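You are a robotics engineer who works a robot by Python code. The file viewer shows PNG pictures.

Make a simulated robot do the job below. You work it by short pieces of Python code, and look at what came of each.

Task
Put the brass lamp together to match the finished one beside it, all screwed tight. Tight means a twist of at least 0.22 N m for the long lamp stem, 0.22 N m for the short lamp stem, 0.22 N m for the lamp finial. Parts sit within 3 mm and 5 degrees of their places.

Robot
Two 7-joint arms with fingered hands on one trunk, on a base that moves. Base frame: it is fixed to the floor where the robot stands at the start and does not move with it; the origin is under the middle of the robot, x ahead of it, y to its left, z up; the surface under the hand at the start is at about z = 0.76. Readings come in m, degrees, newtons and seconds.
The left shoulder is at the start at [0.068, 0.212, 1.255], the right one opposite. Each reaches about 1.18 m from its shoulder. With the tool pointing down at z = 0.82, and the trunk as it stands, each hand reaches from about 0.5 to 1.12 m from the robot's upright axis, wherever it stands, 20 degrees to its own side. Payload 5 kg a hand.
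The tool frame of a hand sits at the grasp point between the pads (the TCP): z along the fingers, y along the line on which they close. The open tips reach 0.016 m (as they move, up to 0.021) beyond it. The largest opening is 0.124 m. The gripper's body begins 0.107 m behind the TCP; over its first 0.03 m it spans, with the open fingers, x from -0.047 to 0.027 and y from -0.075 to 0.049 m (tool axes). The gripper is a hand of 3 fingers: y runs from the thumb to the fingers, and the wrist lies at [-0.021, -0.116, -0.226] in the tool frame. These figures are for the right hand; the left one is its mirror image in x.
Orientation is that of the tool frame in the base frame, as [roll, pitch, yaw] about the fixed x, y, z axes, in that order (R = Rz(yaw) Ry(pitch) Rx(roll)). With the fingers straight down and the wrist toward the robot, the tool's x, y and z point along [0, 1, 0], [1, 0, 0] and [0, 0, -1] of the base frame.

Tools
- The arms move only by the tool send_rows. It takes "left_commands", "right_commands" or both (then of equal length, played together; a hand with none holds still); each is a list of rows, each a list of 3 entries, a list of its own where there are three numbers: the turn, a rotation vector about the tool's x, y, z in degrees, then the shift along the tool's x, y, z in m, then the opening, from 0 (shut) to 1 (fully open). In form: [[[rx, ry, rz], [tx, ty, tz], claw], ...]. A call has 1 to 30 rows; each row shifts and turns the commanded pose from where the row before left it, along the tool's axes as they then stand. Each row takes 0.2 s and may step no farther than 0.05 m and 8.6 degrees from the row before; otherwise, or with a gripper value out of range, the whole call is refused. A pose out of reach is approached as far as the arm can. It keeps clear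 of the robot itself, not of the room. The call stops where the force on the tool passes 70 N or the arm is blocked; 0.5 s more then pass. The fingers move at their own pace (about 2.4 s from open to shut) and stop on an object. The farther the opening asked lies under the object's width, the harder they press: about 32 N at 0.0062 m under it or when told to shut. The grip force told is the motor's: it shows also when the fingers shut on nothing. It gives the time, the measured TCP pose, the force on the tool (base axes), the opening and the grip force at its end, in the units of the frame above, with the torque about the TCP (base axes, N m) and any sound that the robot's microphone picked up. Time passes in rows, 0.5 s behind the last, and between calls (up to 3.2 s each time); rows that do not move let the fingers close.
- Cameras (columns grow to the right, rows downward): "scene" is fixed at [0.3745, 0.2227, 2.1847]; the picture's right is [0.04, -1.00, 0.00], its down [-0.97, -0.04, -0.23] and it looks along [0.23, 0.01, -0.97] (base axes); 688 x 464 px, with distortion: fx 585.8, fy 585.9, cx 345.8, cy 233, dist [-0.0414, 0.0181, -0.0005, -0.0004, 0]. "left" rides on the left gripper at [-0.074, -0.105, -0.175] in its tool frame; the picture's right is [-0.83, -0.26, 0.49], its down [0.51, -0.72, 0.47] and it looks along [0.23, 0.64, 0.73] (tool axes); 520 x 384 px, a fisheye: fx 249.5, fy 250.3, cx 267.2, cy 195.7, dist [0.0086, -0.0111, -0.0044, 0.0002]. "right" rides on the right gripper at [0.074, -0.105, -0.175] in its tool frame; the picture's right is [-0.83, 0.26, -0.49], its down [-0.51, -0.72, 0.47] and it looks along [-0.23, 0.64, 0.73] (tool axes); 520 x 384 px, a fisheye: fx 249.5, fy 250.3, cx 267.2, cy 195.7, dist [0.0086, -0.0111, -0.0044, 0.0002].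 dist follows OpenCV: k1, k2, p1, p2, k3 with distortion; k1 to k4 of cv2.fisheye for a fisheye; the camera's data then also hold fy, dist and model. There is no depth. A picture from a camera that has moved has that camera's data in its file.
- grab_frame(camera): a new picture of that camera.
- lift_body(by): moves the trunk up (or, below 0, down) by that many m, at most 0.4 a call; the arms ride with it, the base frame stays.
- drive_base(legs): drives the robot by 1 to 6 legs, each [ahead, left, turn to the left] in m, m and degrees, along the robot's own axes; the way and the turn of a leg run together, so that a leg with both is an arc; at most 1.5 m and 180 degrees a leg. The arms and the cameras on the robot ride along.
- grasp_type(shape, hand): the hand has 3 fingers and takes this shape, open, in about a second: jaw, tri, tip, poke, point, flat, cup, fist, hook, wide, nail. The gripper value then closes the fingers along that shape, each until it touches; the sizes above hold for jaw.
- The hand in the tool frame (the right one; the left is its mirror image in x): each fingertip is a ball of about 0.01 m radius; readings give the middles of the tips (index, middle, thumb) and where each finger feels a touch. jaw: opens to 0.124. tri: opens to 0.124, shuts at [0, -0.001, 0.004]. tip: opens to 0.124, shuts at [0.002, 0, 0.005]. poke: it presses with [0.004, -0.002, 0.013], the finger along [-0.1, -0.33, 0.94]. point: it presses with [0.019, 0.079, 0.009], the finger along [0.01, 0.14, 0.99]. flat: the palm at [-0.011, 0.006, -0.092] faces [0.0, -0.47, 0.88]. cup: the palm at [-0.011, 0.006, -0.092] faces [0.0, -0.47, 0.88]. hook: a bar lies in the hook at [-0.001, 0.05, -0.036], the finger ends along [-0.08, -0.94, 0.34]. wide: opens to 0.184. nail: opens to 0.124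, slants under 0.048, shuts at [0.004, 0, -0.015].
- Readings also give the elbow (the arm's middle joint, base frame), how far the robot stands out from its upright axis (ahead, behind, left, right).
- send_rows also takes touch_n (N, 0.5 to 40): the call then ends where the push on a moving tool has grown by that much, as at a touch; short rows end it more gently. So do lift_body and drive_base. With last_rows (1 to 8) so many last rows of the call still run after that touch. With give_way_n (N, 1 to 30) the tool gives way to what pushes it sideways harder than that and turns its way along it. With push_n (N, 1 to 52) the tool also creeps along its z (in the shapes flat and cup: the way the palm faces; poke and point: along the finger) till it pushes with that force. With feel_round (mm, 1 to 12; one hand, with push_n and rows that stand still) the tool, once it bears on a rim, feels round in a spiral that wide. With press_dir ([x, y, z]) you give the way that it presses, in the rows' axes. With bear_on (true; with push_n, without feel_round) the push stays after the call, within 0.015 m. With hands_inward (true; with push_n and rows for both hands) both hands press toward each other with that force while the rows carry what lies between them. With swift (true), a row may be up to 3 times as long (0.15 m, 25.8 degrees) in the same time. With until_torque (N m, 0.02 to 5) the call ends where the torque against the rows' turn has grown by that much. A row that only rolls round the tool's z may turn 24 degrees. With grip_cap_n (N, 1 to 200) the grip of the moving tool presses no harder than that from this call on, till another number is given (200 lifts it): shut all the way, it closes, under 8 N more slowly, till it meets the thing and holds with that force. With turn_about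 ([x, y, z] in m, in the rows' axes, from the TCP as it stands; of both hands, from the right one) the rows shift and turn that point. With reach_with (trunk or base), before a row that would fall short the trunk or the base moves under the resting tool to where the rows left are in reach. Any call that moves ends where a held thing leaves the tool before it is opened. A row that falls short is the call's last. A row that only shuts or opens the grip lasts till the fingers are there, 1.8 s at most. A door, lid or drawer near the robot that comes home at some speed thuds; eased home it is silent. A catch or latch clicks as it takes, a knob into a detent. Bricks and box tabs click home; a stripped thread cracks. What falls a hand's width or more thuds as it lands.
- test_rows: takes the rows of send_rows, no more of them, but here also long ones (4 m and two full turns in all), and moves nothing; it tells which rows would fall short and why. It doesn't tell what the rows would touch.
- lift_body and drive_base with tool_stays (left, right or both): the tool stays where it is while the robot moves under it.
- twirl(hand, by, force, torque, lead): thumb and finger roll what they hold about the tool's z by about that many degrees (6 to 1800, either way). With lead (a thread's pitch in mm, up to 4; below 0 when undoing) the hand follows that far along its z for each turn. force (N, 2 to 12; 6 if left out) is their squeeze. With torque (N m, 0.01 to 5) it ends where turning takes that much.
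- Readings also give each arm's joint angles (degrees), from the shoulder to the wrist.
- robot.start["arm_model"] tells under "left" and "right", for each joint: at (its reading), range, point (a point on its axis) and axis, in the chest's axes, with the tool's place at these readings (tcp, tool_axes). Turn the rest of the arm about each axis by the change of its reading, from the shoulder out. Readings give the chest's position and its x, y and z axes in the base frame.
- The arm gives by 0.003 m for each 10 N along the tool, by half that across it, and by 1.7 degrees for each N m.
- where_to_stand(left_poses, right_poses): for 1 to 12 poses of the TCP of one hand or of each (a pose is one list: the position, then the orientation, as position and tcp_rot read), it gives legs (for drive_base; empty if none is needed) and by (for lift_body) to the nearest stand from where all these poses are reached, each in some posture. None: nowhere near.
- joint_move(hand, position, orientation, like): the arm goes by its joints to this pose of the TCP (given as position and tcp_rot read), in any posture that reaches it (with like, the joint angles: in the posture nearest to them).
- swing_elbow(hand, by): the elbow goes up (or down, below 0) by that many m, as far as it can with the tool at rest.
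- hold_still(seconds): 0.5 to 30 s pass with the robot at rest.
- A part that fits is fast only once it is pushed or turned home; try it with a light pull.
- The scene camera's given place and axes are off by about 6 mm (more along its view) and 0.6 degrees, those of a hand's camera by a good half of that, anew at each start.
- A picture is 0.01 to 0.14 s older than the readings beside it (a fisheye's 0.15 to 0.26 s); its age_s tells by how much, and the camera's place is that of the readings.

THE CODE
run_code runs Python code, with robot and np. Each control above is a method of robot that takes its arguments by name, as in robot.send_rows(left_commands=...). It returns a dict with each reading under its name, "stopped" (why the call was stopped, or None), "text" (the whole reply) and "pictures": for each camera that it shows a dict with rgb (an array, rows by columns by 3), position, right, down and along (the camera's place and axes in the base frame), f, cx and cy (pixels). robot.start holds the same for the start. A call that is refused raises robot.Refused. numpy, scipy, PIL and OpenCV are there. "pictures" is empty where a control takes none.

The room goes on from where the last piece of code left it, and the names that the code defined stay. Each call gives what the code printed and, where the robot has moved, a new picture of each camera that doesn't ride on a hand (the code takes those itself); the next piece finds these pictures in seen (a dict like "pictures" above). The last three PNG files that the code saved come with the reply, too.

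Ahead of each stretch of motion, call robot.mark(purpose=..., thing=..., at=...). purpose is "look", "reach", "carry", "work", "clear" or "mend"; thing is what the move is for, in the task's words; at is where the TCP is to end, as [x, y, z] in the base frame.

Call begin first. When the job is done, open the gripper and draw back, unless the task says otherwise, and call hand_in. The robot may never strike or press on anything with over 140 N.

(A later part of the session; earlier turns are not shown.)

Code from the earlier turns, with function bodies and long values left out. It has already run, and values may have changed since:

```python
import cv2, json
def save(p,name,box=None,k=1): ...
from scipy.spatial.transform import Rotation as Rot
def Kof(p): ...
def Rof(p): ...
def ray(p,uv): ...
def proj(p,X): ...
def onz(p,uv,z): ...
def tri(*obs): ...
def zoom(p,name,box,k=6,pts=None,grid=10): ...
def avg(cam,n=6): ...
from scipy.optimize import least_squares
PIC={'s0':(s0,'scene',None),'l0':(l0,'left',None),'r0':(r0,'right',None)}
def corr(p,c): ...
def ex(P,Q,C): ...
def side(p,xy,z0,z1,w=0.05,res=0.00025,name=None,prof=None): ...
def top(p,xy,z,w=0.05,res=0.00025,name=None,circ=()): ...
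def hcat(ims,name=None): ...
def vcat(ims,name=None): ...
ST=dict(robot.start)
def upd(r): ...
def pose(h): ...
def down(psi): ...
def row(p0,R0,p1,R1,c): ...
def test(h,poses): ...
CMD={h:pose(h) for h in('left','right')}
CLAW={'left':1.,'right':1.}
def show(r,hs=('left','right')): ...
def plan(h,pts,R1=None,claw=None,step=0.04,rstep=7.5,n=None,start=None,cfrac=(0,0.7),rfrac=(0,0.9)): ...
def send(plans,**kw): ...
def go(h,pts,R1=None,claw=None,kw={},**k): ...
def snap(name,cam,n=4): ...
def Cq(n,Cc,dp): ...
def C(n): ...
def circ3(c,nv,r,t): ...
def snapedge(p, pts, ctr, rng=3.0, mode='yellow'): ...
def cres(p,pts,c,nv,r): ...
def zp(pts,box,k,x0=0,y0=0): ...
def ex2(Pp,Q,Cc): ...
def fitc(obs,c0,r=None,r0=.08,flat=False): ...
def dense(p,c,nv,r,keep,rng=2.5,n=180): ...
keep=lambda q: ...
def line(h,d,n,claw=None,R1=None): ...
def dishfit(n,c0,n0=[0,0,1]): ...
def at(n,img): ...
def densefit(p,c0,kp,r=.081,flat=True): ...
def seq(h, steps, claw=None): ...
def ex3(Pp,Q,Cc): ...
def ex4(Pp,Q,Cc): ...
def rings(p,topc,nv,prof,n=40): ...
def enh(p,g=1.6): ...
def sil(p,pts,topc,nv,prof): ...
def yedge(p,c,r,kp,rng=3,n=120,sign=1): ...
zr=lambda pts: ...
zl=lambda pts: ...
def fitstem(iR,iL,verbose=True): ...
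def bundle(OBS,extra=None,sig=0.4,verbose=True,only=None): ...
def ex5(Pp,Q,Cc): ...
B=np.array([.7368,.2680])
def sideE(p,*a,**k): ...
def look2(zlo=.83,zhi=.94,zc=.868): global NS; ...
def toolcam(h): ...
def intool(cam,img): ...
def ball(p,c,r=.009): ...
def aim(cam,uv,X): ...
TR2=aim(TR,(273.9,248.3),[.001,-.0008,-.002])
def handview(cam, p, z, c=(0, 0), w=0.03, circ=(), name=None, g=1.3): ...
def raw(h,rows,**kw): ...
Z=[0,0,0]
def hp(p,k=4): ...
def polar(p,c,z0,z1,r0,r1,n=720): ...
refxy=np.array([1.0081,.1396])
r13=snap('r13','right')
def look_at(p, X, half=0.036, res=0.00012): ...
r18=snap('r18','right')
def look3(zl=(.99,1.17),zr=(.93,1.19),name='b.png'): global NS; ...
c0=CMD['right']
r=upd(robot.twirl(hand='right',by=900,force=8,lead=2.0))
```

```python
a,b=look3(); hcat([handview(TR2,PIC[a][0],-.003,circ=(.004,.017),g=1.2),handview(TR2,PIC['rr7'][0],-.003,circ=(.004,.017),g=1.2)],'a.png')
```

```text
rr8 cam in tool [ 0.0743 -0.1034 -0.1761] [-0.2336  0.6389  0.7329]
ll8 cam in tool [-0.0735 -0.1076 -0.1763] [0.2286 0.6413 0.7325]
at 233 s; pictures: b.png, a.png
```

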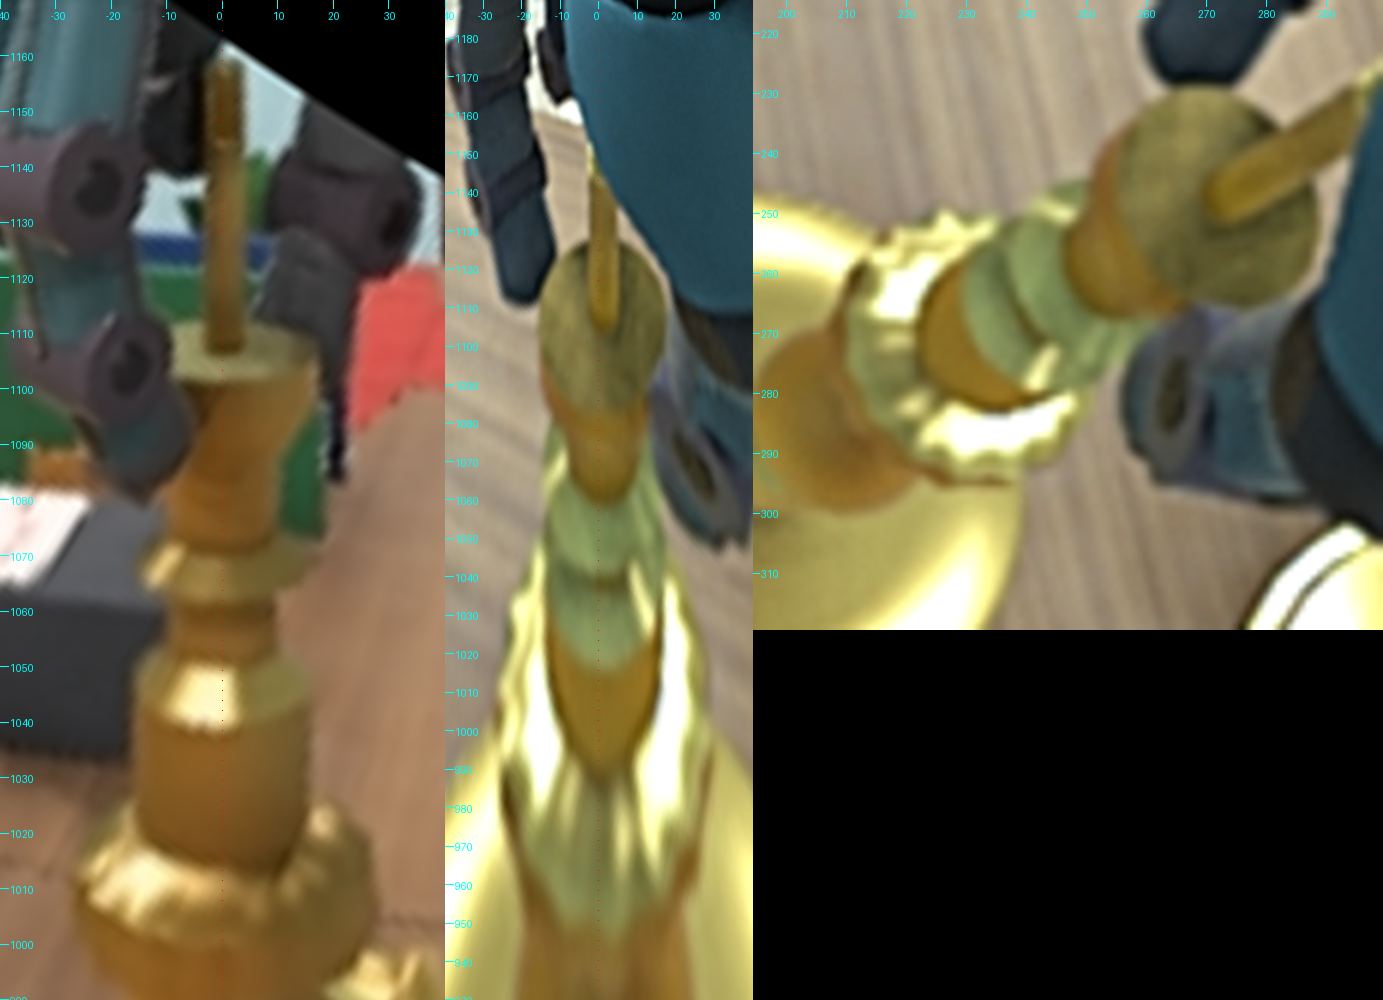

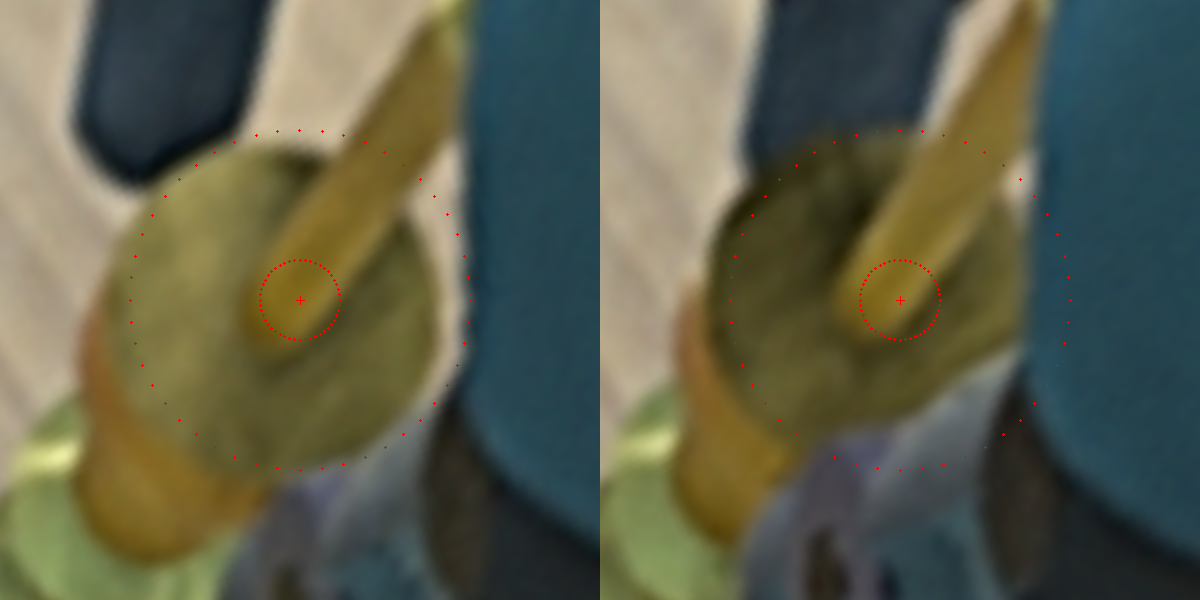

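```python
CMD['right']=(pose('right')[0],c0[1]); CLAW['right']=.28
r=raw('right',[[Z,[.0008,0,0],0.0],[Z,Z,0.0],[Z,Z,0.0],[Z,Z,0.0],[Z,Z,0.0]])
r=raw('right',[[[0,0,3.0],Z,0.0]]*25,until_torque=0.33,turn_about=[.0017,-.001,0])
```

```text
t 234.5 stopped: None
  right {'position': [0.7384, 0.2718, 1.1059], 'tcp_rot': [-179.9, -0.1, 149.9], 'contact_force': [0.3, -0.4, 0.7], 'wrist_torque': [0.03, 0.13, 0.06], 'finger_gap': 0.0266, 'gripper_force': 22.3, 'shape': 'tip', 'fingertips': [[0.0022, 0.0214, 0.0057], [-0.0132, -0.0023, -0.0676], [-0.0008, -0.0256, 0.0032]], 'joint angles': [98.3, 2.0, -56.6, 83.1, 60.1, -82.0, 8.7], 'elbow': [0.5312, -0.1967, 1.1324]}
  + left_mean force : [-0.19, 0.11, -0.06]
  + right_mean force : [0.25, -0.86, 0.01]
  + right_touch : [[0.0013, 0.0147, 0.0054], [-0.0043, -0.002, -0.0465], [0.0003, -0.0189, 0.0033]]
  + right joints allow a turn about the tool's z of : [140.0, -100.0]
  err mm right [0.6928 1.8    2.5   ] [-0.0365  0.1366 -0.0999]
t 240.0 stopped: None
  right {'position': [0.7376, 0.2701, 1.104], 'tcp_rot': [179.7, -0.2, 75.1], 'contact_force': [6.2, 1.8, -0.2], 'wrist_torque': [0.08, -0.05, 0.03], 'finger_gap': 0.0247, 'gripper_force': 31.5, 'shape': 'tip', 'fingertips': [[0.0018, 0.022, 0.0049], [-0.013, -0.0026, -0.0696], [0.0002, -0.0243, 0.0028]], 'joint angles': [113.1, -3.2, -78.2, 82.2, 47.8, -104.8, 90.8], 'elbow': [0.544, -0.1516, 1.2417]}
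  + right_touch : [[0.0011, 0.0156, 0.0047], [-0.0039, -0.0009, -0.0489], [0.0008, -0.0169, 0.0028]]
  + right joints allow a turn about the tool's z of : [70.0, -180.0]
  err mm right [1.3391 2.0169 0.6   ] [ 0.1158 -0.3414  0.0995]
at 240 s; pictures: scene
```

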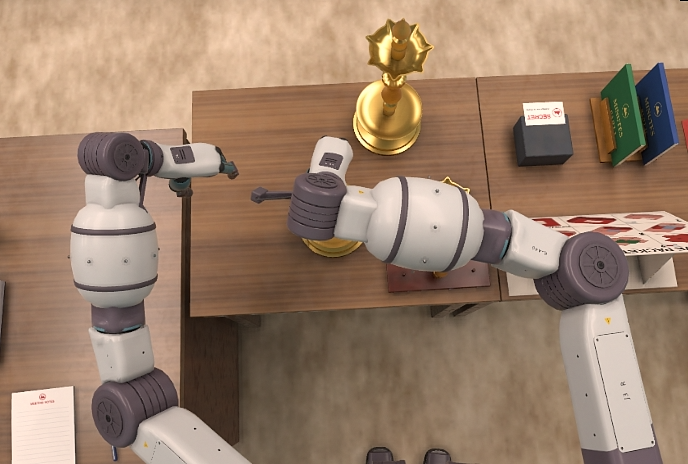

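```python
l30=snap('l30','left',8); r22=snap('r22','right')
hcat([side(C('ll8'),B,.98,1.13,.04,.00018),side(C('l30'),B,.98,1.13,.04,.00018),side(C('l30'),refxy,.98,1.13,.04,.00018)],'a.png')
hcat([zoom(PIC['ll8'][0],None,(270,20,400,220),4),zoom(l30,None,(270,20,400,220),4),handview(TR2,r22,-.003,circ=(.004,.017),g=1.2)],'b.png')
```

```text
l30 cam in tool [-0.0749 -0.1062 -0.1751] [0.2312 0.6406 0.7323]
r22 cam in tool [ 0.0732 -0.1054 -0.1754] [-0.2324  0.6381  0.734 ]
at 240 s; pictures: a.png, b.png
```

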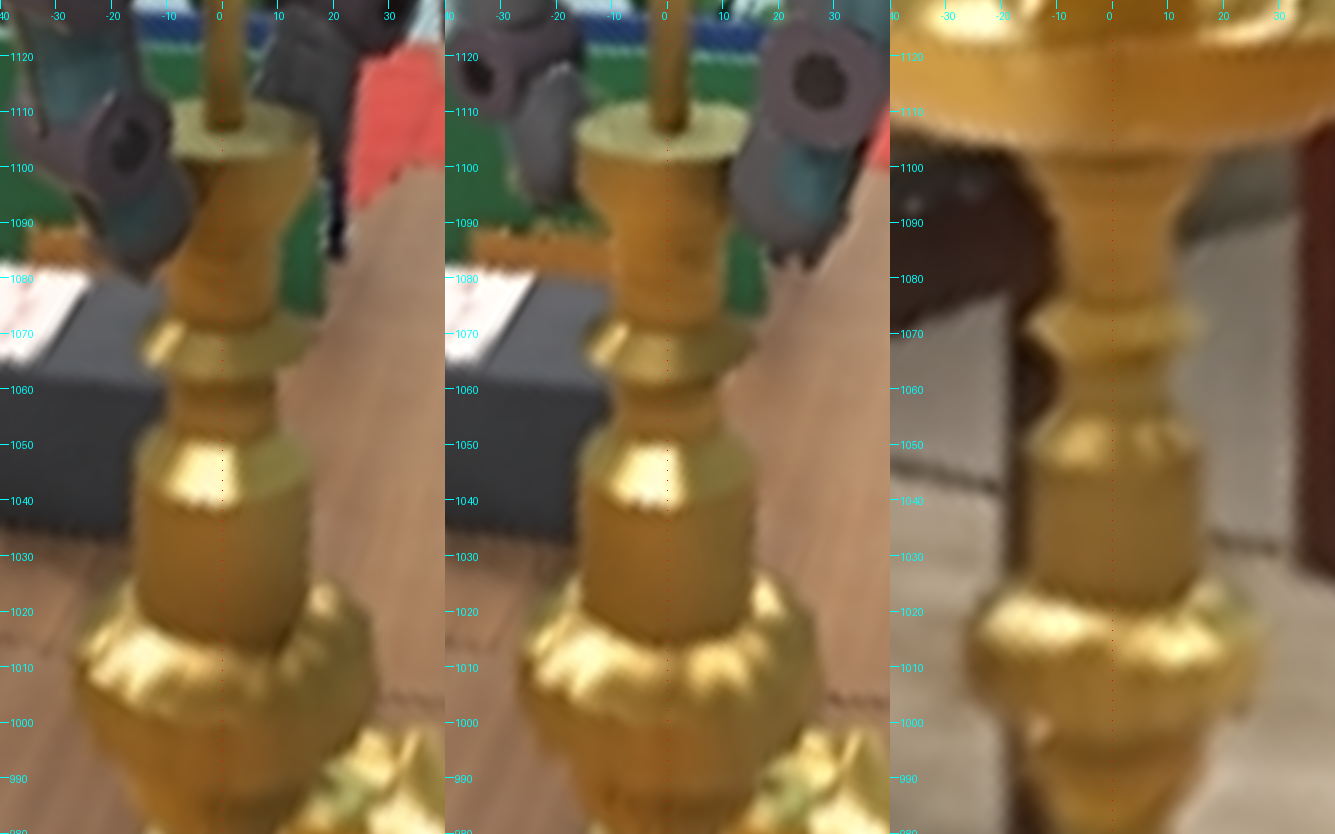

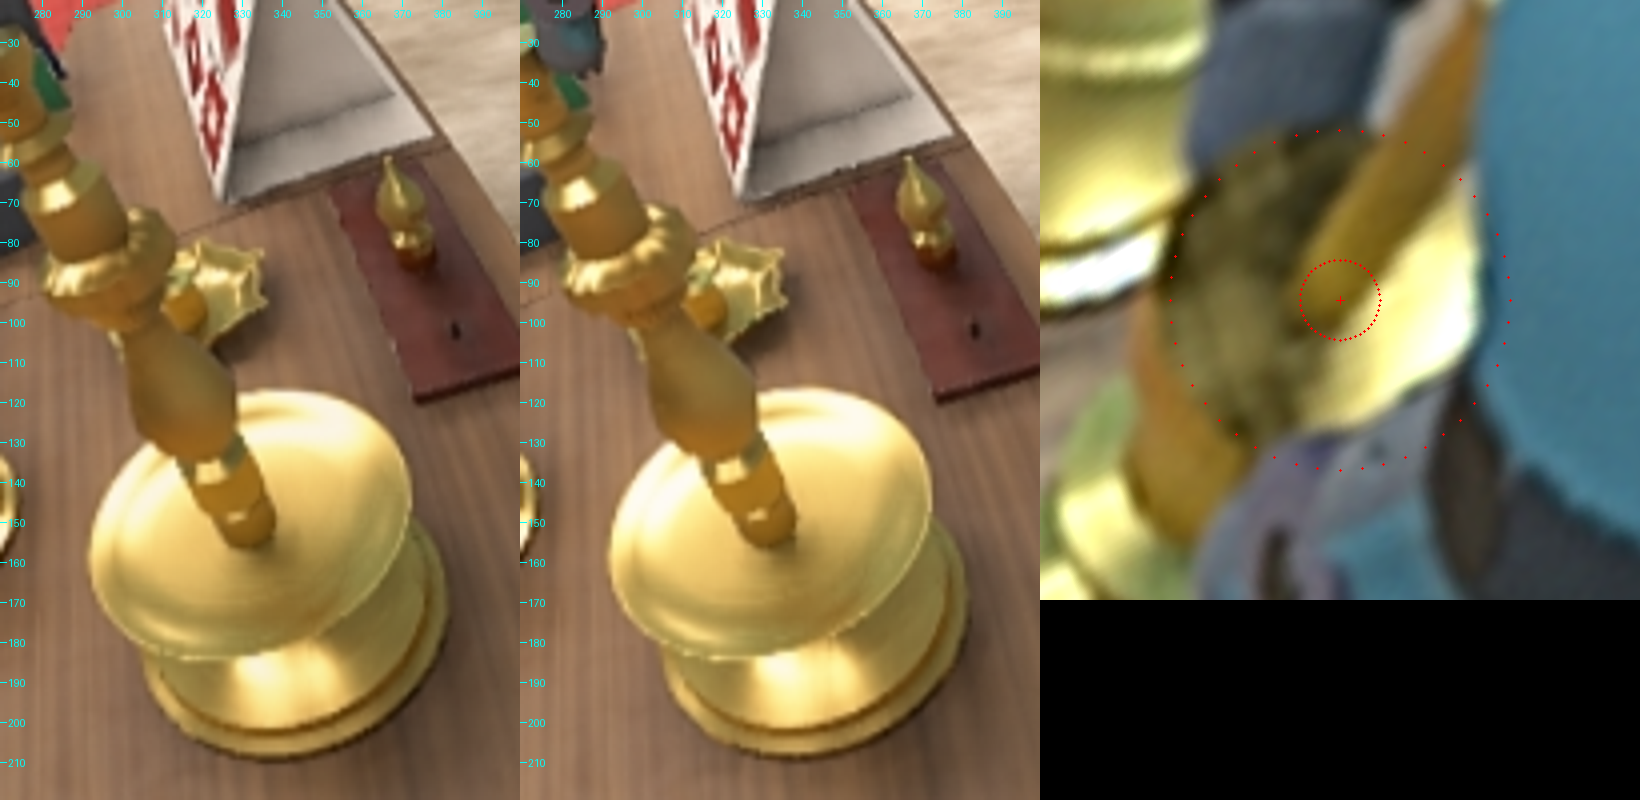

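```python
r=send({'right':line('right',[.0015,.0005,0],1)})
r=upd(robot.twirl(hand='right',by=200,force=8,lead=2.0)); show(r,['right'])
l31=snap('l31','left',8); r23=snap('r23','right')
hcat([side(C('l30'),B,.98,1.13,.04,.00018),side(C('l31'),B,.98,1.13,.04,.00018),handview(TR2,r23,-.003,circ=(.004,.017),g=1.2)],'a.png')
```

```text
t 240.7 stopped: None
  right {'position': [0.7379, 0.2704, 1.1041], 'tcp_rot': [179.8, -0.1, 75.1], 'contact_force': [-0.1, -4.4, 0.7], 'wrist_torque': [0.09, -0.09, 0.01], 'finger_gap': 0.0252, 'gripper_force': 32.1, 'shape': 'tip', 'fingertips': [[0.0018, 0.022, 0.0049], [-0.0134, -0.0022, -0.0704], [-0.0017, -0.0249, 0.0031]], 'joint angles': [114.9, -3.1, -79.7, 81.9, 49.7, -103.8, 91.5], 'elbow': [0.5424, -0.1518, 1.2522]}
  + right_touch : [[0.0007, 0.0162, 0.0051], [-0.0039, -0.0005, -0.0503], [0.0011, -0.0176, 0.0035]]
  + right joints allow a turn about the tool's z of : [70.0, -180.0]
  err mm right [0.1391 1.8169 0.7   ] [ 0.045  -0.219   0.0998]
t 266.1 stopped: None
  right {'position': [0.7332, 0.2704, 1.1034], 'tcp_rot': [-179.8, -0.3, 41.1], 'contact_force': [-0.2, 0.3, 0.4], 'wrist_torque': [-0.04, 0.04, -0.02], 'finger_gap': 0.0432, 'gripper_force': 0.0, 'shape': 'tip', 'fingertips': [[0.0013, 0.0308, 0.0053], [-0.0119, -0.0035, -0.0572], [-0.0005, -0.032, 0.0032]], 'joint angles': [119.2, -11.2, -86.9, 68.3, 61.7, -114.9, 120.9], 'elbow': [0.5273, -0.0839, 1.301]}
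  + left_mean force : [-0.21, 0.0, -0.06]
  + right_mean force : [-0.44, -0.92, -0.03]
  + fingers rolled : 200.0
  + strokes : 5
l31 cam in tool [-0.0739 -0.108  -0.1762] [0.2328 0.6392 0.733 ]
r23 cam in tool [ 0.0737 -0.105  -0.1748] [-0.2326  0.6407  0.7317]
at 266 s; pictures: scene, a.png
```

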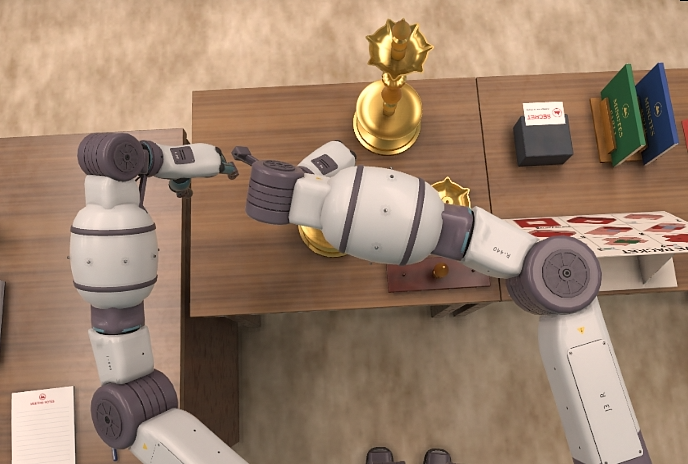

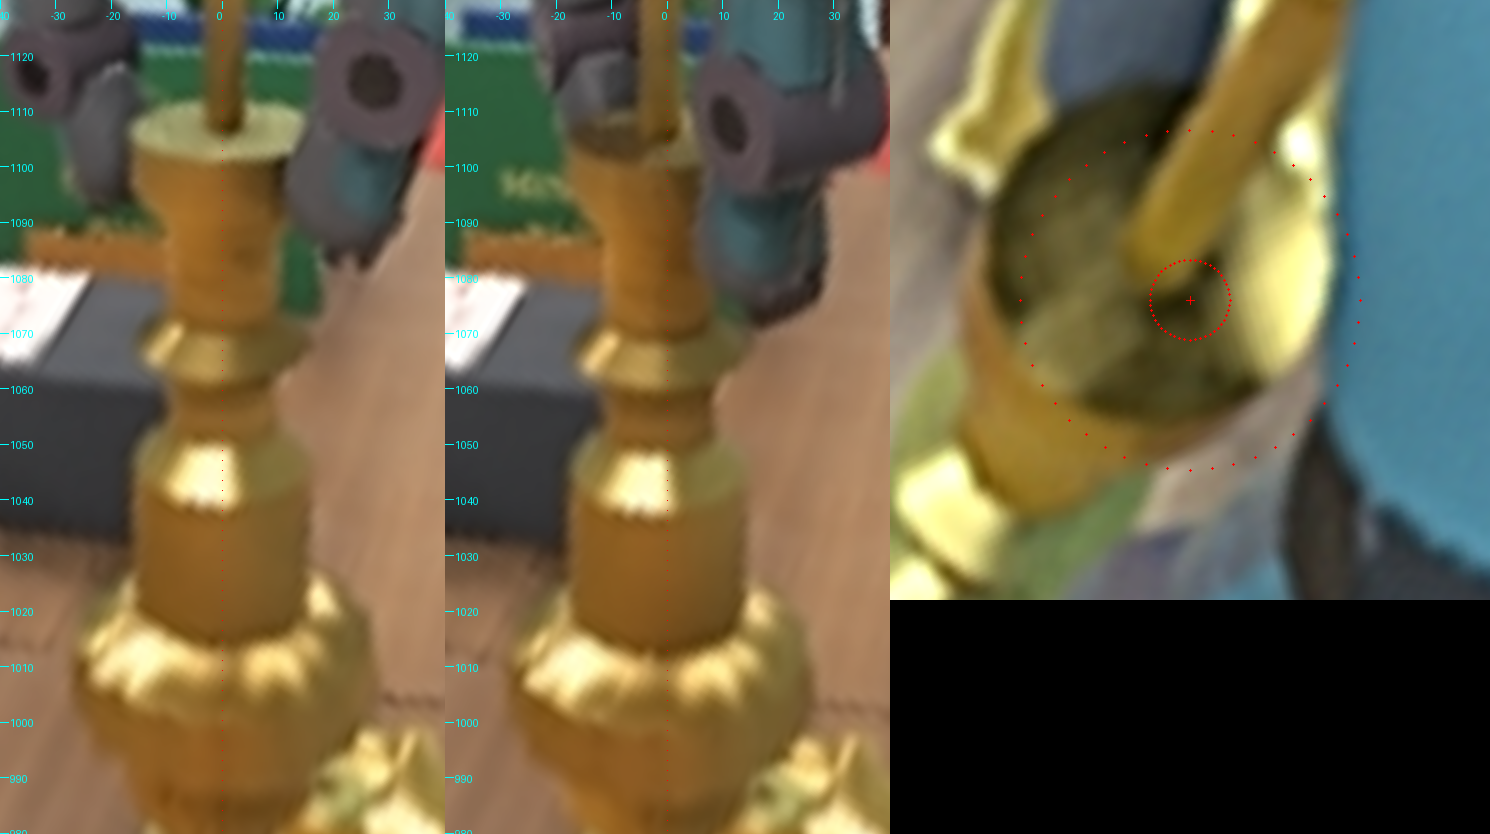

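```python
print(cv2.phaseCorrelate(l30['rgb'][120:215,285:390].mean(2),l31['rgb'][120:215,285:390].mean(2)),cv2.phaseCorrelate(l30['rgb'][40:125,345:410].mean(2),l31['rgb'][40:125,345:410].mean(2)))
def orbit(h,axis0,axis1,t0,t1,R1,z1,claw,n):
    # keep the part's axis at tool offset t while the wrist turns
    p,Rr=CMD[h]; R0_=Rr; z0=p[2]; rv=(R0_.inv()*R1).as_rotvec(); rows=[]
    v=np.minimum(1,np.minimum(np.arange(1,n+1),np.arange(n,0,-1))/2.); s_=np.cumsum(v)/v.sum()
    for i,a in enumerate(s_):
        Q=R0_*Rot.from_rotvec(rv*a); b=min(1,(i+1)/2); t_=np.r_[np.array(t0)*(1-b)+np.array(t1)*b,0]
        q=np.r_[np.array(axis0)*(1-a)+np.array(axis1)*a,z0+(z1-z0)*a]-Q.apply(t_); rows.append(row(p,Rr,q,Q,claw)); p,Rr=q,Q
    return rows,(p,Rr),claw
CMD['right']=pose('right'); a0=(CMD['right'][0]+CMD['right'][1].apply([.003,.0047,0]))[:2]
r=send({'right':orbit('right',a0,[.7378,.2707],[.003,.0047],[.003,-.001],down(25),1.1035,.38,8)})
```

```text
((-0.11577818707697674, 0.30661514958305247), 1.0124607007334105) ((-0.04413922430804007, 0.1624665442775779), 0.9774173553782818)
Traceback (most recent call last):
  File "code87", line 12, in <module>
    r=send({'right':orbit('right',a0,[.7378,.2707],[.003,.0047],[.003,-.001],down(25),1.1035,.38,8)})
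  File "code7", line 28, in send
    r=upd(robot.send_rows(**{h+'_commands':v[0] for h,v in plans.items()},**kw)); LAST['r']=r
          ~~~~~~~~~~~~~~~^^^^^^^^^^^^^^^^^^^^^^^^^^^^^^^^^^^^^^^^^^^^^^^^^^^^^^
Refused: row 2 steps farther than a row can; nothing moved
at 266 s; pictures: scene
```

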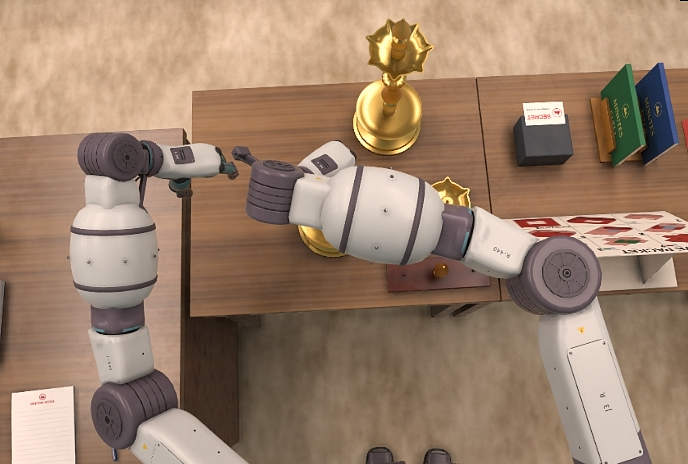

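```python
l32=snap('l32','left',8); r24=snap('r24','right')
hcat([side(C('l32'),B,1.05,1.17,.05,.0002),handview(TR2,r24,-.003,circ=(.004,.017),g=1.2)],'a.png')
```

```text
l32 cam in tool [-0.0739 -0.108  -0.1762] [0.2328 0.6392 0.733 ]
r24 cam in tool [ 0.0737 -0.105  -0.1748] [-0.2326  0.6407  0.7317]
at 266 s; pictures: a.png
```

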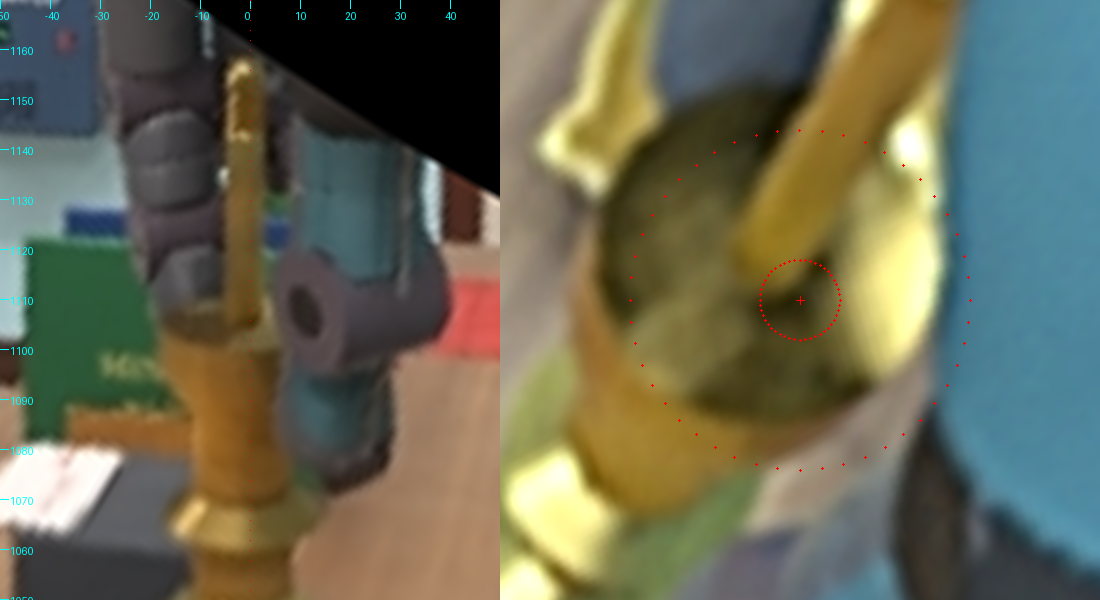

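```python
r=send({'right':orbit('right',a0,[.7373,.2707],[.003,.0047],[.003,-.001],down(25),1.1035,.38,11)})
```

```text
t 268.8 stopped: None
  right {'position': [0.7399, 0.2683, 1.1049], 'tcp_rot': [179.9, 0.3, 114.7], 'contact_force': [0.2, -0.1, -0.1], 'wrist_torque': [0.02, 0.04, 0.0], 'finger_gap': 0.0461, 'gripper_force': 0.1, 'shape': 'tip', 'fingertips': [[0.0011, 0.033, 0.0054], [-0.0119, -0.0035, -0.0572], [-0.0006, -0.0337, 0.0029]], 'joint angles': [120.1, 6.5, -87.1, 88.0, 62.6, -74.0, 60.7], 'elbow': [0.547, -0.2292, 1.2993]}
  + right joints allow a turn about the tool's z of : [110.0, -140.0]
  err mm right [ 0.4258 -0.1037  1.4   ] [-0.2302 -0.2168 -0.2997]
at 269 s; pictures: scene
```

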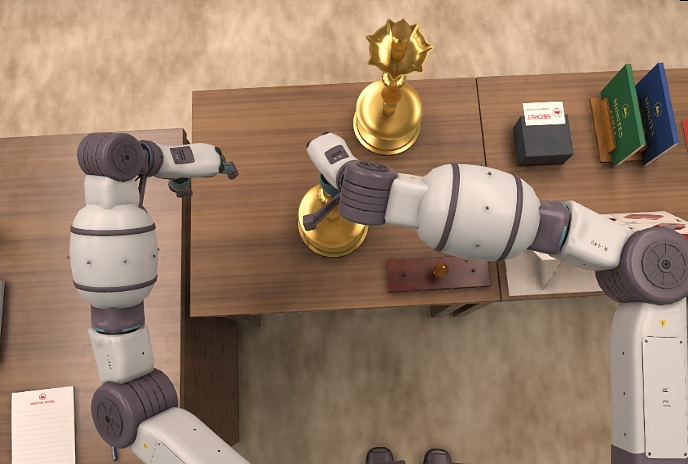

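```python
l32=snap('l32','left',8); r24=snap('r24','right')
hcat([side(C('l32'),B,1.05,1.17,.05,.0002),handview(TR2,r24,-.003,circ=(.004,.017),g=1.2)],'a.png')
```

```text
l32 cam in tool [-0.0739 -0.1081 -0.1761] [0.2321 0.6398 0.7328]
r24 cam in tool [ 0.074  -0.1049 -0.1755] [-0.2303  0.6414  0.7318]
at 269 s; pictures: a.png
```

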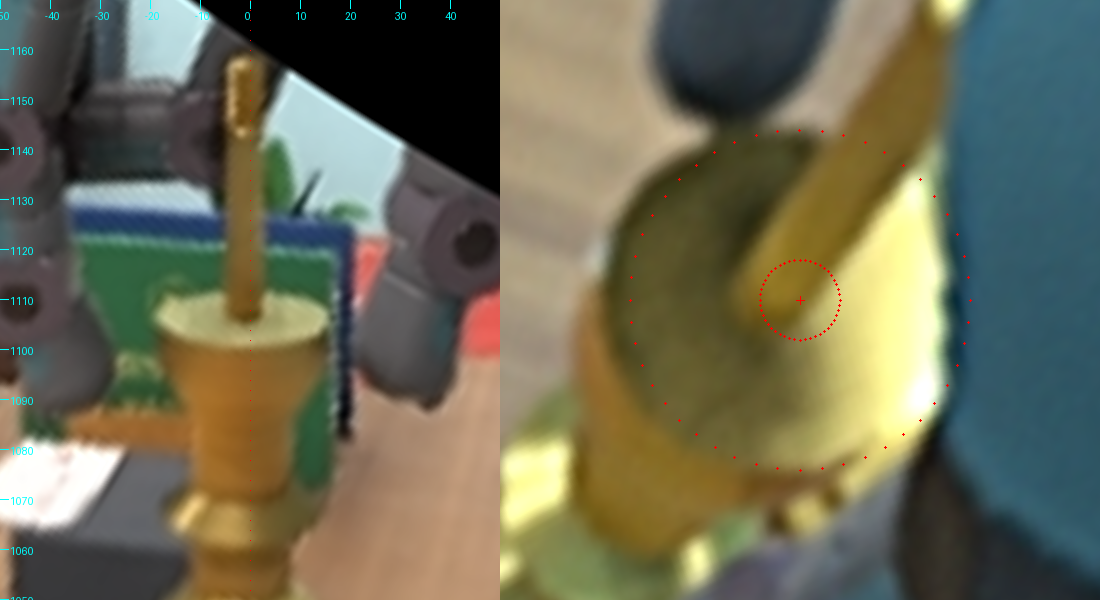

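```python
r=raw('right',[[Z,[.0005,.0007,-.002],.33],[Z,Z,0.0],[Z,Z,0.0],[Z,Z,0.0],[Z,Z,0.0],[Z,Z,0.0]])
r=raw('right',[[[0,0,2.0],Z,0.0]]*22,until_torque=0.33,turn_about=[.002,-.001,0])
```

```text
t 271.0 stopped: None
  right {'position': [0.7395, 0.2692, 1.1067], 'tcp_rot': [179.8, 0.4, 114.6], 'contact_force': [-2.9, -2.9, -0.2], 'wrist_torque': [0.02, -0.04, -0.07], 'finger_gap': 0.0296, 'gripper_force': 32.2, 'shape': 'tip', 'fingertips': [[0.0027, 0.0208, 0.0041], [-0.013, -0.0044, -0.0697], [0.0, -0.0257, 0.0028]], 'joint angles': [120.2, 6.3, -87.1, 87.8, 62.6, -74.2, 60.7], 'elbow': [0.5447, -0.2284, 1.3005]}
  + left_mean force : [-0.05, -0.14, 0.01]
  + right_mean force : [-2.14, -3.22, -0.11]
  + right_touch : [[0.0026, 0.015, 0.004], None, [0.0009, -0.0176, 0.0029]]
  + right joints allow a turn about the tool's z of : [110.0, -140.0]
  err mm right [-0.3973  0.0473  1.2   ] [-0.2792 -0.3493 -0.3993]
t 273.9 stopped: stopped in row 8 (right hand): the torque grew by the amount asked; the commanded pose is now the measured one
  right {'position': [0.7393, 0.269, 1.1066], 'tcp_rot': [179.8, 0.1, 100.7], 'contact_force': [-2.8, -1.0, 0.3], 'wrist_torque': [0.03, 0.01, 0.37], 'finger_gap': 0.0284, 'gripper_force': 31.8, 'shape': 'tip', 'fingertips': [[0.0033, 0.0207, 0.004], [-0.0131, -0.0029, -0.0711], [-0.0023, -0.025, 0.0032]], 'joint angles': [121.5, 3.7, -88.3, 87.1, 60.1, -81.7, 74.6], 'elbow': [0.5427, -0.2086, 1.3082]}
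  + right_touch : [[0.0026, 0.015, 0.0043], None, [-0.0006, -0.0191, 0.0035]]
  + right joints allow a turn about the tool's z of : [90.0, -150.0]
  + stopped in row 8 (right hand) : the torque grew by the amount asked; the commanded pose is now the measured one
  err mm right [0.8599 0.6739 1.1   ] [-0.1155 -0.1944 29.7001]
at 274 s; pictures: scene
```

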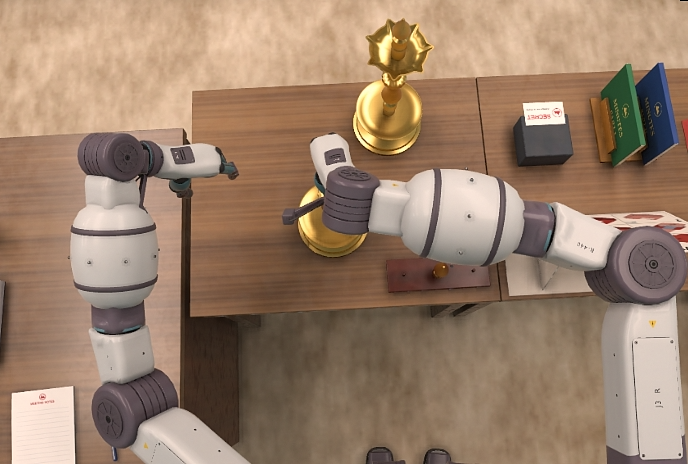

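```python
def spouts(pts,z):
    X=np.array([onz(C('s0'),q,z) for q in pts]); c=X.mean(0); a=np.arctan2(X[:,1]-c[1],X[:,0]-c[0]); ph=np.degrees(np.angle(np.exp(7j*a).mean()))/7
    print(c,np.linalg.norm((X-c)[:,:2],axis=1),np.degrees(a),ph); return ph
phR=spouts(zp([(343,62),(545,95),(655,260),(575,432),(380,495),(195,377),(181,188)],np.array([340,10]),7),1.131)
phB=spouts(zp([(608,103),(805,215),(847,425),(692,590),(467,565),(339,380),(407,178)],np.array([380,165]),9),.786)
print('turn needed',[(phR-phB+k*360/7) for k in range(-1,3)])
print(test('right',[([.739,.269,1.19],down(10)),([.78,.05,1.10],down(-10)),([.789,-.011,.90],down(-20)),([.789,-.011,.795],down(-20)),([.789,-.011,1.0],down(-20)),([.738,.27,1.21],down(35)),([.738,.27,1.14],down(35))])['text'])
```

```text
[1.0068 0.1381 1.131 ] [0.0703 0.0699 0.0703 0.0683 0.0714 0.0707 0.0708] [  16.5348  -33.608   -85.4866 -136.6695  173.3715  120.0928   69.4047] 17.66231369903307
[ 0.7873 -0.0098  0.786 ] [0.0719 0.0715 0.072  0.0724 0.0718 0.0716 0.0708] [  -3.5601  -55.4972 -105.916  -159.17    150.1404   98.6092   47.0753] -4.0456306175594055
turn needed [np.float64(-29.720627111978956), np.float64(21.707944316592474), np.float64(73.1365157451639), np.float64(124.56508717373534)]
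every row is in reach
right fingertips at the last pose, as now bent (base frame): [[0.754, 0.286, 1.135], [0.744, 0.258, 1.21], [0.719, 0.255, 1.136]]
at 274 s; pictures: scene
```

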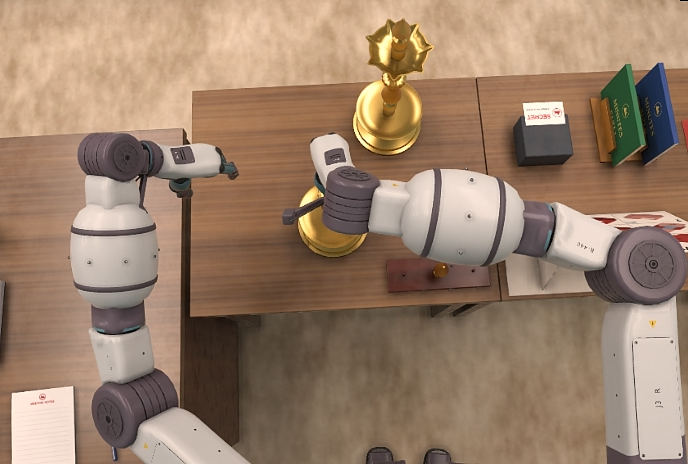

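```python
s9=snap('s9','scene')
hcat([zoom(PIC['rr6'][0],None,(0,0,520,384),1,grid=0),zoom(l31,None,(290,0,400,90),5),zoom(PIC['s2'][0],None,(490,205,560,305),4)],'a.png')
hcat([zoom(r13,None,(240,330,340,384),7),zoom(r18,None,(255,220,420,384),4)],'b.png')
AM=robot.start['arm_model']['right']
def fk(qj,chest=None):
    cp=np.array(ST['chest position']); ca=np.array(ST['chest axes']).T
    T=np.eye(4); pts=[]
    for a,pt,ax,q_ in zip(AM['at'],AM['point'],AM['axis'],qj):
        pts.append((T@np.r_[pt,1])[:3]); ax=np.array(ax)/np.linalg.norm(ax); Rm=Rot.from_rotvec(ax*np.radians(q_-a)).as_matrix(); M=np.eye(4); M[:3,:3]=Rm; M[:3,3]=np.array(pt)-Rm@pt; T=T@M
    tcp=(T@np.r_[AM['tcp'],1])[:3]; Rt=T[:3,:3]@np.array(AM['tool_axes']).T
    return cp+np.array(pts)@ca.T,cp+ca@tcp,ca@Rt
pts,tcp,Rt=fk(ST['right_joint angles']); print(pts,tcp,Rt,ST['right_position'],ST['right_elbow'])
zoom(s9,'c.png',(280,100,688,400),3,grid=20,pts=proj(C('s0'),pts[2:]))
```

```text
[[ 0.0667 -0.1281  1.2581]
 [ 0.0667 -0.2118  1.2581]
 [ 0.2092 -0.2212  1.273 ]
 [ 0.5437 -0.2069  1.3091]
 [ 0.595  -0.0708  1.3187]
 [ 0.6283  0.2273  1.3313]
 [ 0.6611  0.2335  1.2875]] [0.739  0.2699 1.1062] [[-0.1887  0.982   0.0043]
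 [ 0.982   0.1887 -0.0016]
 [-0.0023  0.0039 -1.    ]] [0.7393, 0.269, 1.1066] [0.5427, -0.2086, 1.3082]
at 274 s; pictures: a.png, b.png, c.png
```

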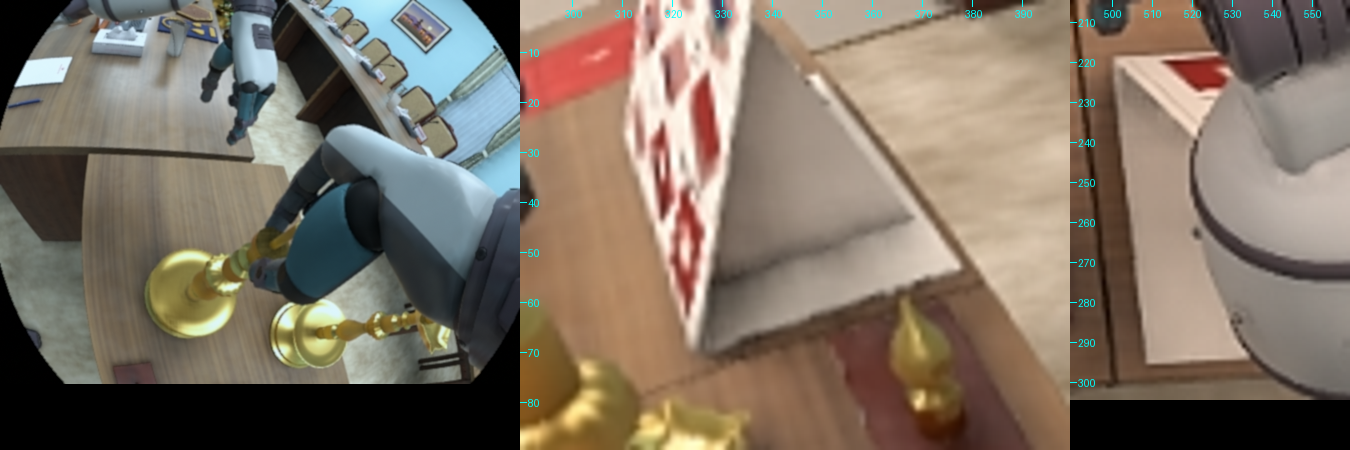

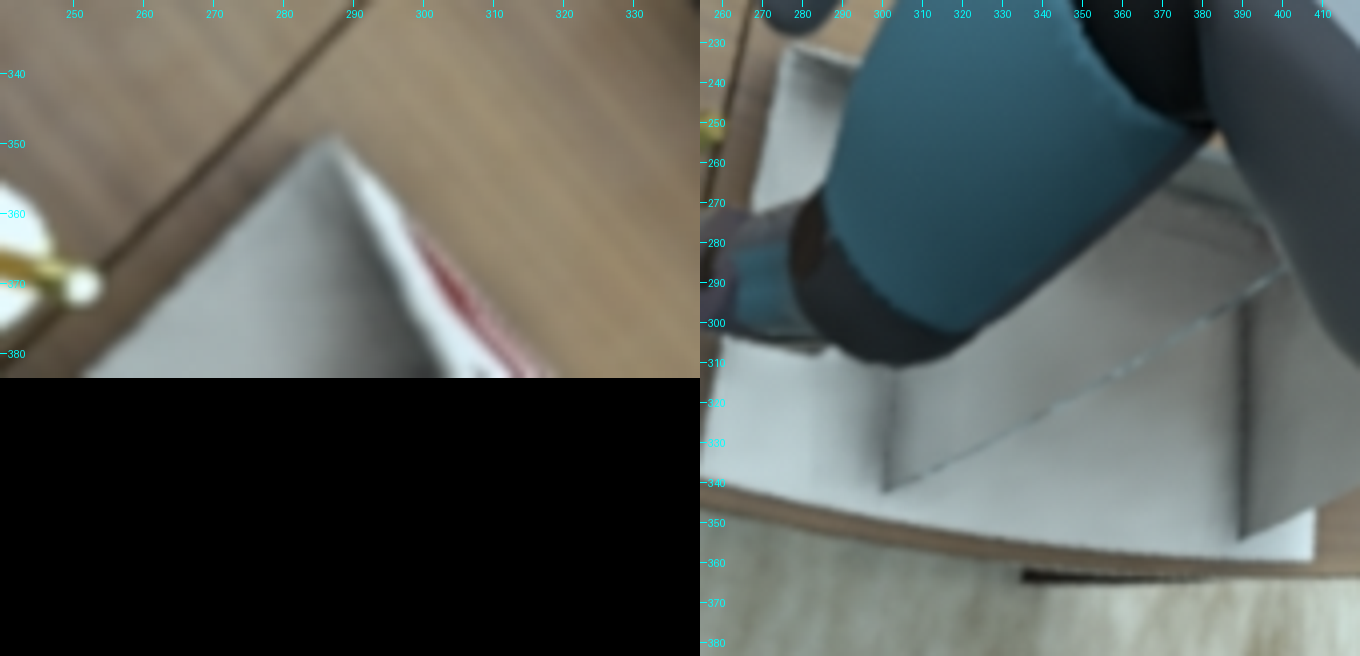

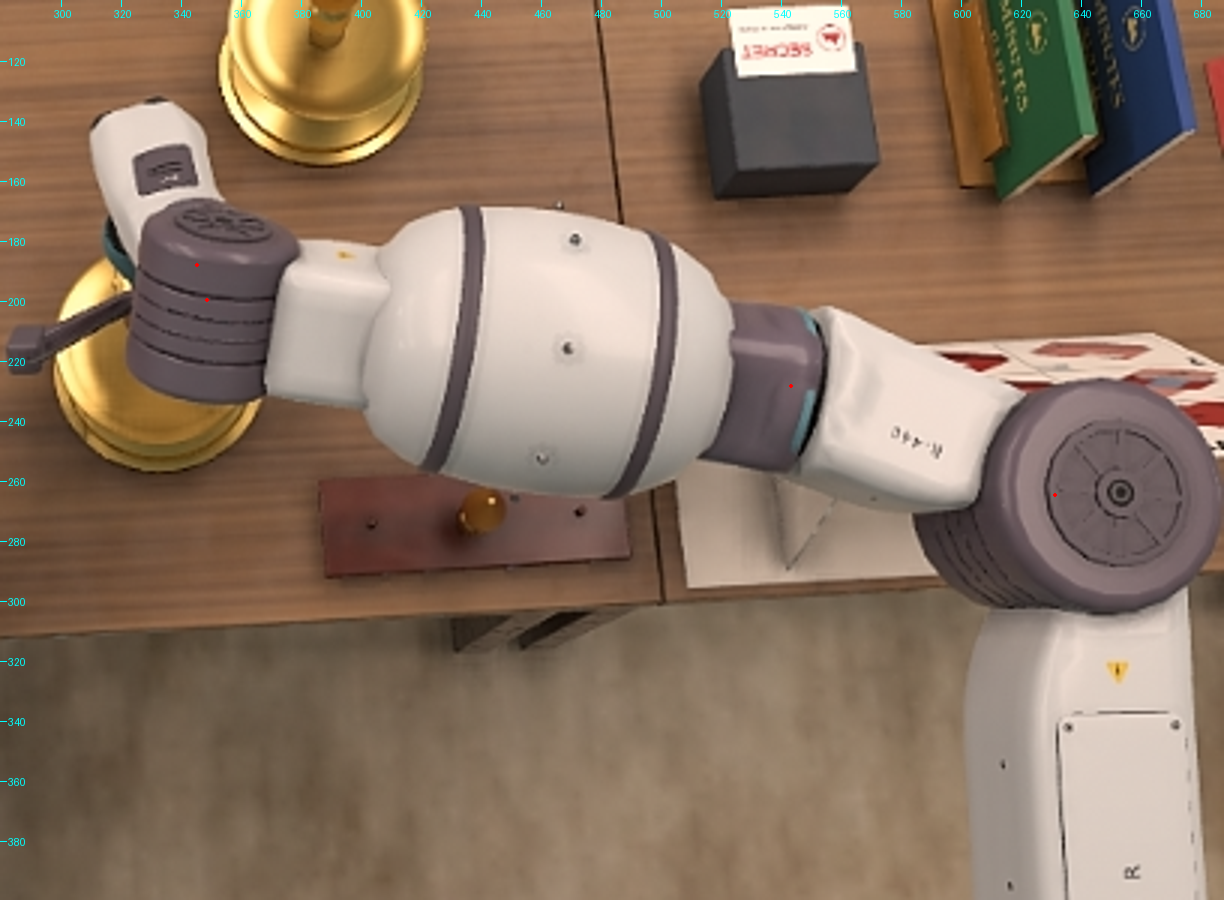

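```python
def plane(p,a,b):
    o,d1=ray(p,a); _,d2=ray(p,b); n=np.cross(d1,d2); return n/np.linalg.norm(n),o
pl=[plane(C('l31'),(324.3,69),(335,0)),plane(C('s0'),(502,219.5),(520.5,238)),plane(C('r13'),(287.5,350),(304,383)),plane(C('r0'),(227.5,323),(253,383))]
N_=np.array([p[0] for p in pl]); dd=np.array([p[0]@p[1] for p in pl]); dirn=np.linalg.svd(N_)[2][-1]; dirn*=np.sign(dirn[2]); X0=np.linalg.lstsq(np.r_[N_,[[0,0,1]]],np.r_[dd,.765],rcond=None)[0]
print(X0,dirn,N_@X0-dd)
nT,oT=plane(C('s0'),(552,258.7),(618,255.7)); tt=(oT-X0)@nT/(dirn@nT); CORN=X0+tt*dirn; print('corner',CORN)
BRD=np.array([X0+a*(CORN-X0)+b*np.array([0.009,-.192,0])/.192 for a in np.linspace(0,1,15) for b in np.linspace(0,.5,26)])
def armspheres(qj):
    pts,tcp,Rt=fk(qj); S=[(pts[3],.078),(pts[5],.065)]
    for a in np.linspace(0,1,6): S.append((pts[3]+(pts[4]-pts[3])*a,.052))
    for a,r_ in[(.1,.05),(.2,.066),(.3,.073),(.4,.075),(.5,.074),(.6,.066),(.7,.05),(.85,.05)]: S.append((pts[4]+(pts[5]-pts[4])*a,r_))
    for a in np.linspace(0,1,8): S.append((pts[2]+(pts[3]-pts[2])*a,.06))
    for t_,r_ in[([-.015,-.07,-.18],.045),([-.01,-.02,-.125],.05),([0,.03,-.09],.035)]: S.append((tcp+Rt@np.array(t_),r_))
    return S
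def clear(qj): return min(np.linalg.norm(BRD-c,axis=1).min()-r_ for c,r_ in armspheres(qj))
lo,hi=np.array(AM['range']).T
def ik(pos,Rq,q0,q3=None,w=.002):
    def f(q_):
        pts,tcp,Rt=fk(q_); e=[(tcp-pos)*100,(Rot.from_matrix(Rt)*Rq.inv()).as_rotvec()*30,w*(q_-q0)]
        if q3 is not None: e.append([(q_[2]-q3)*.2])
        return np.concatenate(e)
    return least_squares(f,np.clip(q0,lo+.1,hi-.1),bounds=(lo,hi)).x
for nm,qj in[('long',[59.1,14.9,-39.3,115.5,42.9,-90.4,-2.6]),('short',[65.4,38.9,-57.1,125.2,22.2,-92.1,64.2]),('wait',[82.3,24.3,-48.5,117.8,47.5,-94.8,33.3]),('lamp',[86.6,1.2,-53.3,84.6,50.4,-80.3,3.2])]: print(nm,round(clear(np.array(qj)),3))
for psi in(0,-20,-40,-60):
    for q3 in(-10,-30,-50,-70,-90,-110):
        q_=ik(np.array([.789,-.011,.795]),down(psi),np.array([70,15,q3,90,20,-70,50.]),q3); pts,tcp,Rt=fk(q_)
        print(psi,np.round(q_),pts[3],round(np.linalg.norm(tcp-[.789,-.011,.795]),4),'clear',round(clear(q_),3))
```

```text
[ 0.7572 -0.1539  0.765 ] [-0.4981 -0.0193  0.8669] [ 0.0016 -0.0009 -0.0016  0.0009]
corner [ 0.6031 -0.1599  1.0332]
long 0.034
short 0.026
wait 0.065
lamp 0.024
0 [ 48. -12. -10.  95. -14. -82.   9.] [ 0.2759 -0.1072  0.8392] 0.0 clear 0.06
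0 [ 55.   7. -30.  95.   2. -85.  30.] [ 0.3255 -0.2524  0.8562] 0.0 clear 0.016
0 [ 66.  20. -50.  95.  16. -82.  49.] [ 0.3813 -0.3514  0.9239] 0.0 clear -0.026
0 [ 80.  27. -70.  95.  26. -76.  64.] [ 0.43   -0.4025  1.0095] 0.0 clear -0.059
0 [ 94.  30. -90.  95.  34. -69.  76.] [ 0.47   -0.418   1.0999] 0.0 clear -0.059
0 [ 109.   27. -110.   95.   41.  -61.   89.] [ 0.5021 -0.4027  1.1934] 0.0 clear -0.024
-20 [ 48. -17. -10.  93. -30. -84.  26.] [ 0.272  -0.0693  0.8486] 0.0 clear 0.097
-20 [ 55.   2. -30.  93. -12. -92.  46.] [ 0.3263 -0.2121  0.8547] 0.0 clear 0.046
-20 [ 66.  16. -50.  93.   6. -93.  65.] [ 0.3876 -0.3141  0.9164] 0.0 clear -0.003
-20 [ 80.  23. -70.  93.  21. -89.  81.] [ 0.4407 -0.3683  1.0017] 0.0 clear -0.047
-20 [ 94.  25. -90.  93.  33. -83.  94.] [ 0.4832 -0.3849  1.0946] 0.0 clear -0.061
-20 [ 109.   23. -110.   93.   43.  -74.  106.] [ 0.5153 -0.3685  1.1917] 0.0 clear -0.016
-40 [ 50. -20. -10.  88. -43. -90.  45.] [ 0.2818 -0.0424  0.8642] 0.0 clear 0.123
-40 [  56.   -2.  -30.   88.  -22. -101.   62.] [ 0.3367 -0.1747  0.8633] 0.0 clear 0.072
-40 [  67.   11.  -50.   88.    0. -104.   80.] [ 0.3993 -0.2742  0.918 ] 0.0 clear 0.015
-40 [  80.   18.  -70.   88.   20. -101.   97.] [ 0.4538 -0.3293  1.0002] 0.0 clear -0.037
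-40 [ 95.  21. -90.  88.  36. -95. 110.] [ 0.4966 -0.3465  1.0931] 0.0 clear -0.051
-40 [ 109.   18. -110.   88.   50.  -85.  120.] [ 0.5269 -0.3295  1.1908] 0.0 clear 0.001
-60 [ 53. -22. -10.  81. -51. -99.  64.] [ 0.3053 -0.0295  0.8839] 0.0 clear 0.121
-60 [  59.   -6.  -30.   81.  -27. -110.   78.] [ 0.3568 -0.1459  0.8817] 0.0 clear 0.086
-60 [  69.    6.  -50.   81.   -1. -114.   96.] [ 0.4156 -0.2373  0.9298] 0.0 clear 0.026
-60 [  82.   13.  -70.   81.   22. -111.  112.] [ 0.4675 -0.2902  1.0064] 0.0 clear -0.028
-60 [  95.   16.  -90.   81.   42. -104.  125.] [ 0.5079 -0.307   1.0956] 0.0 clear -0.033
-60 [ 109.   13. -110.   81.   59.  -93.  134.] [ 0.535  -0.2903  1.1897] 0.0 clear 0.024
at 274 s; pictures: none, as the robot has not moved
```

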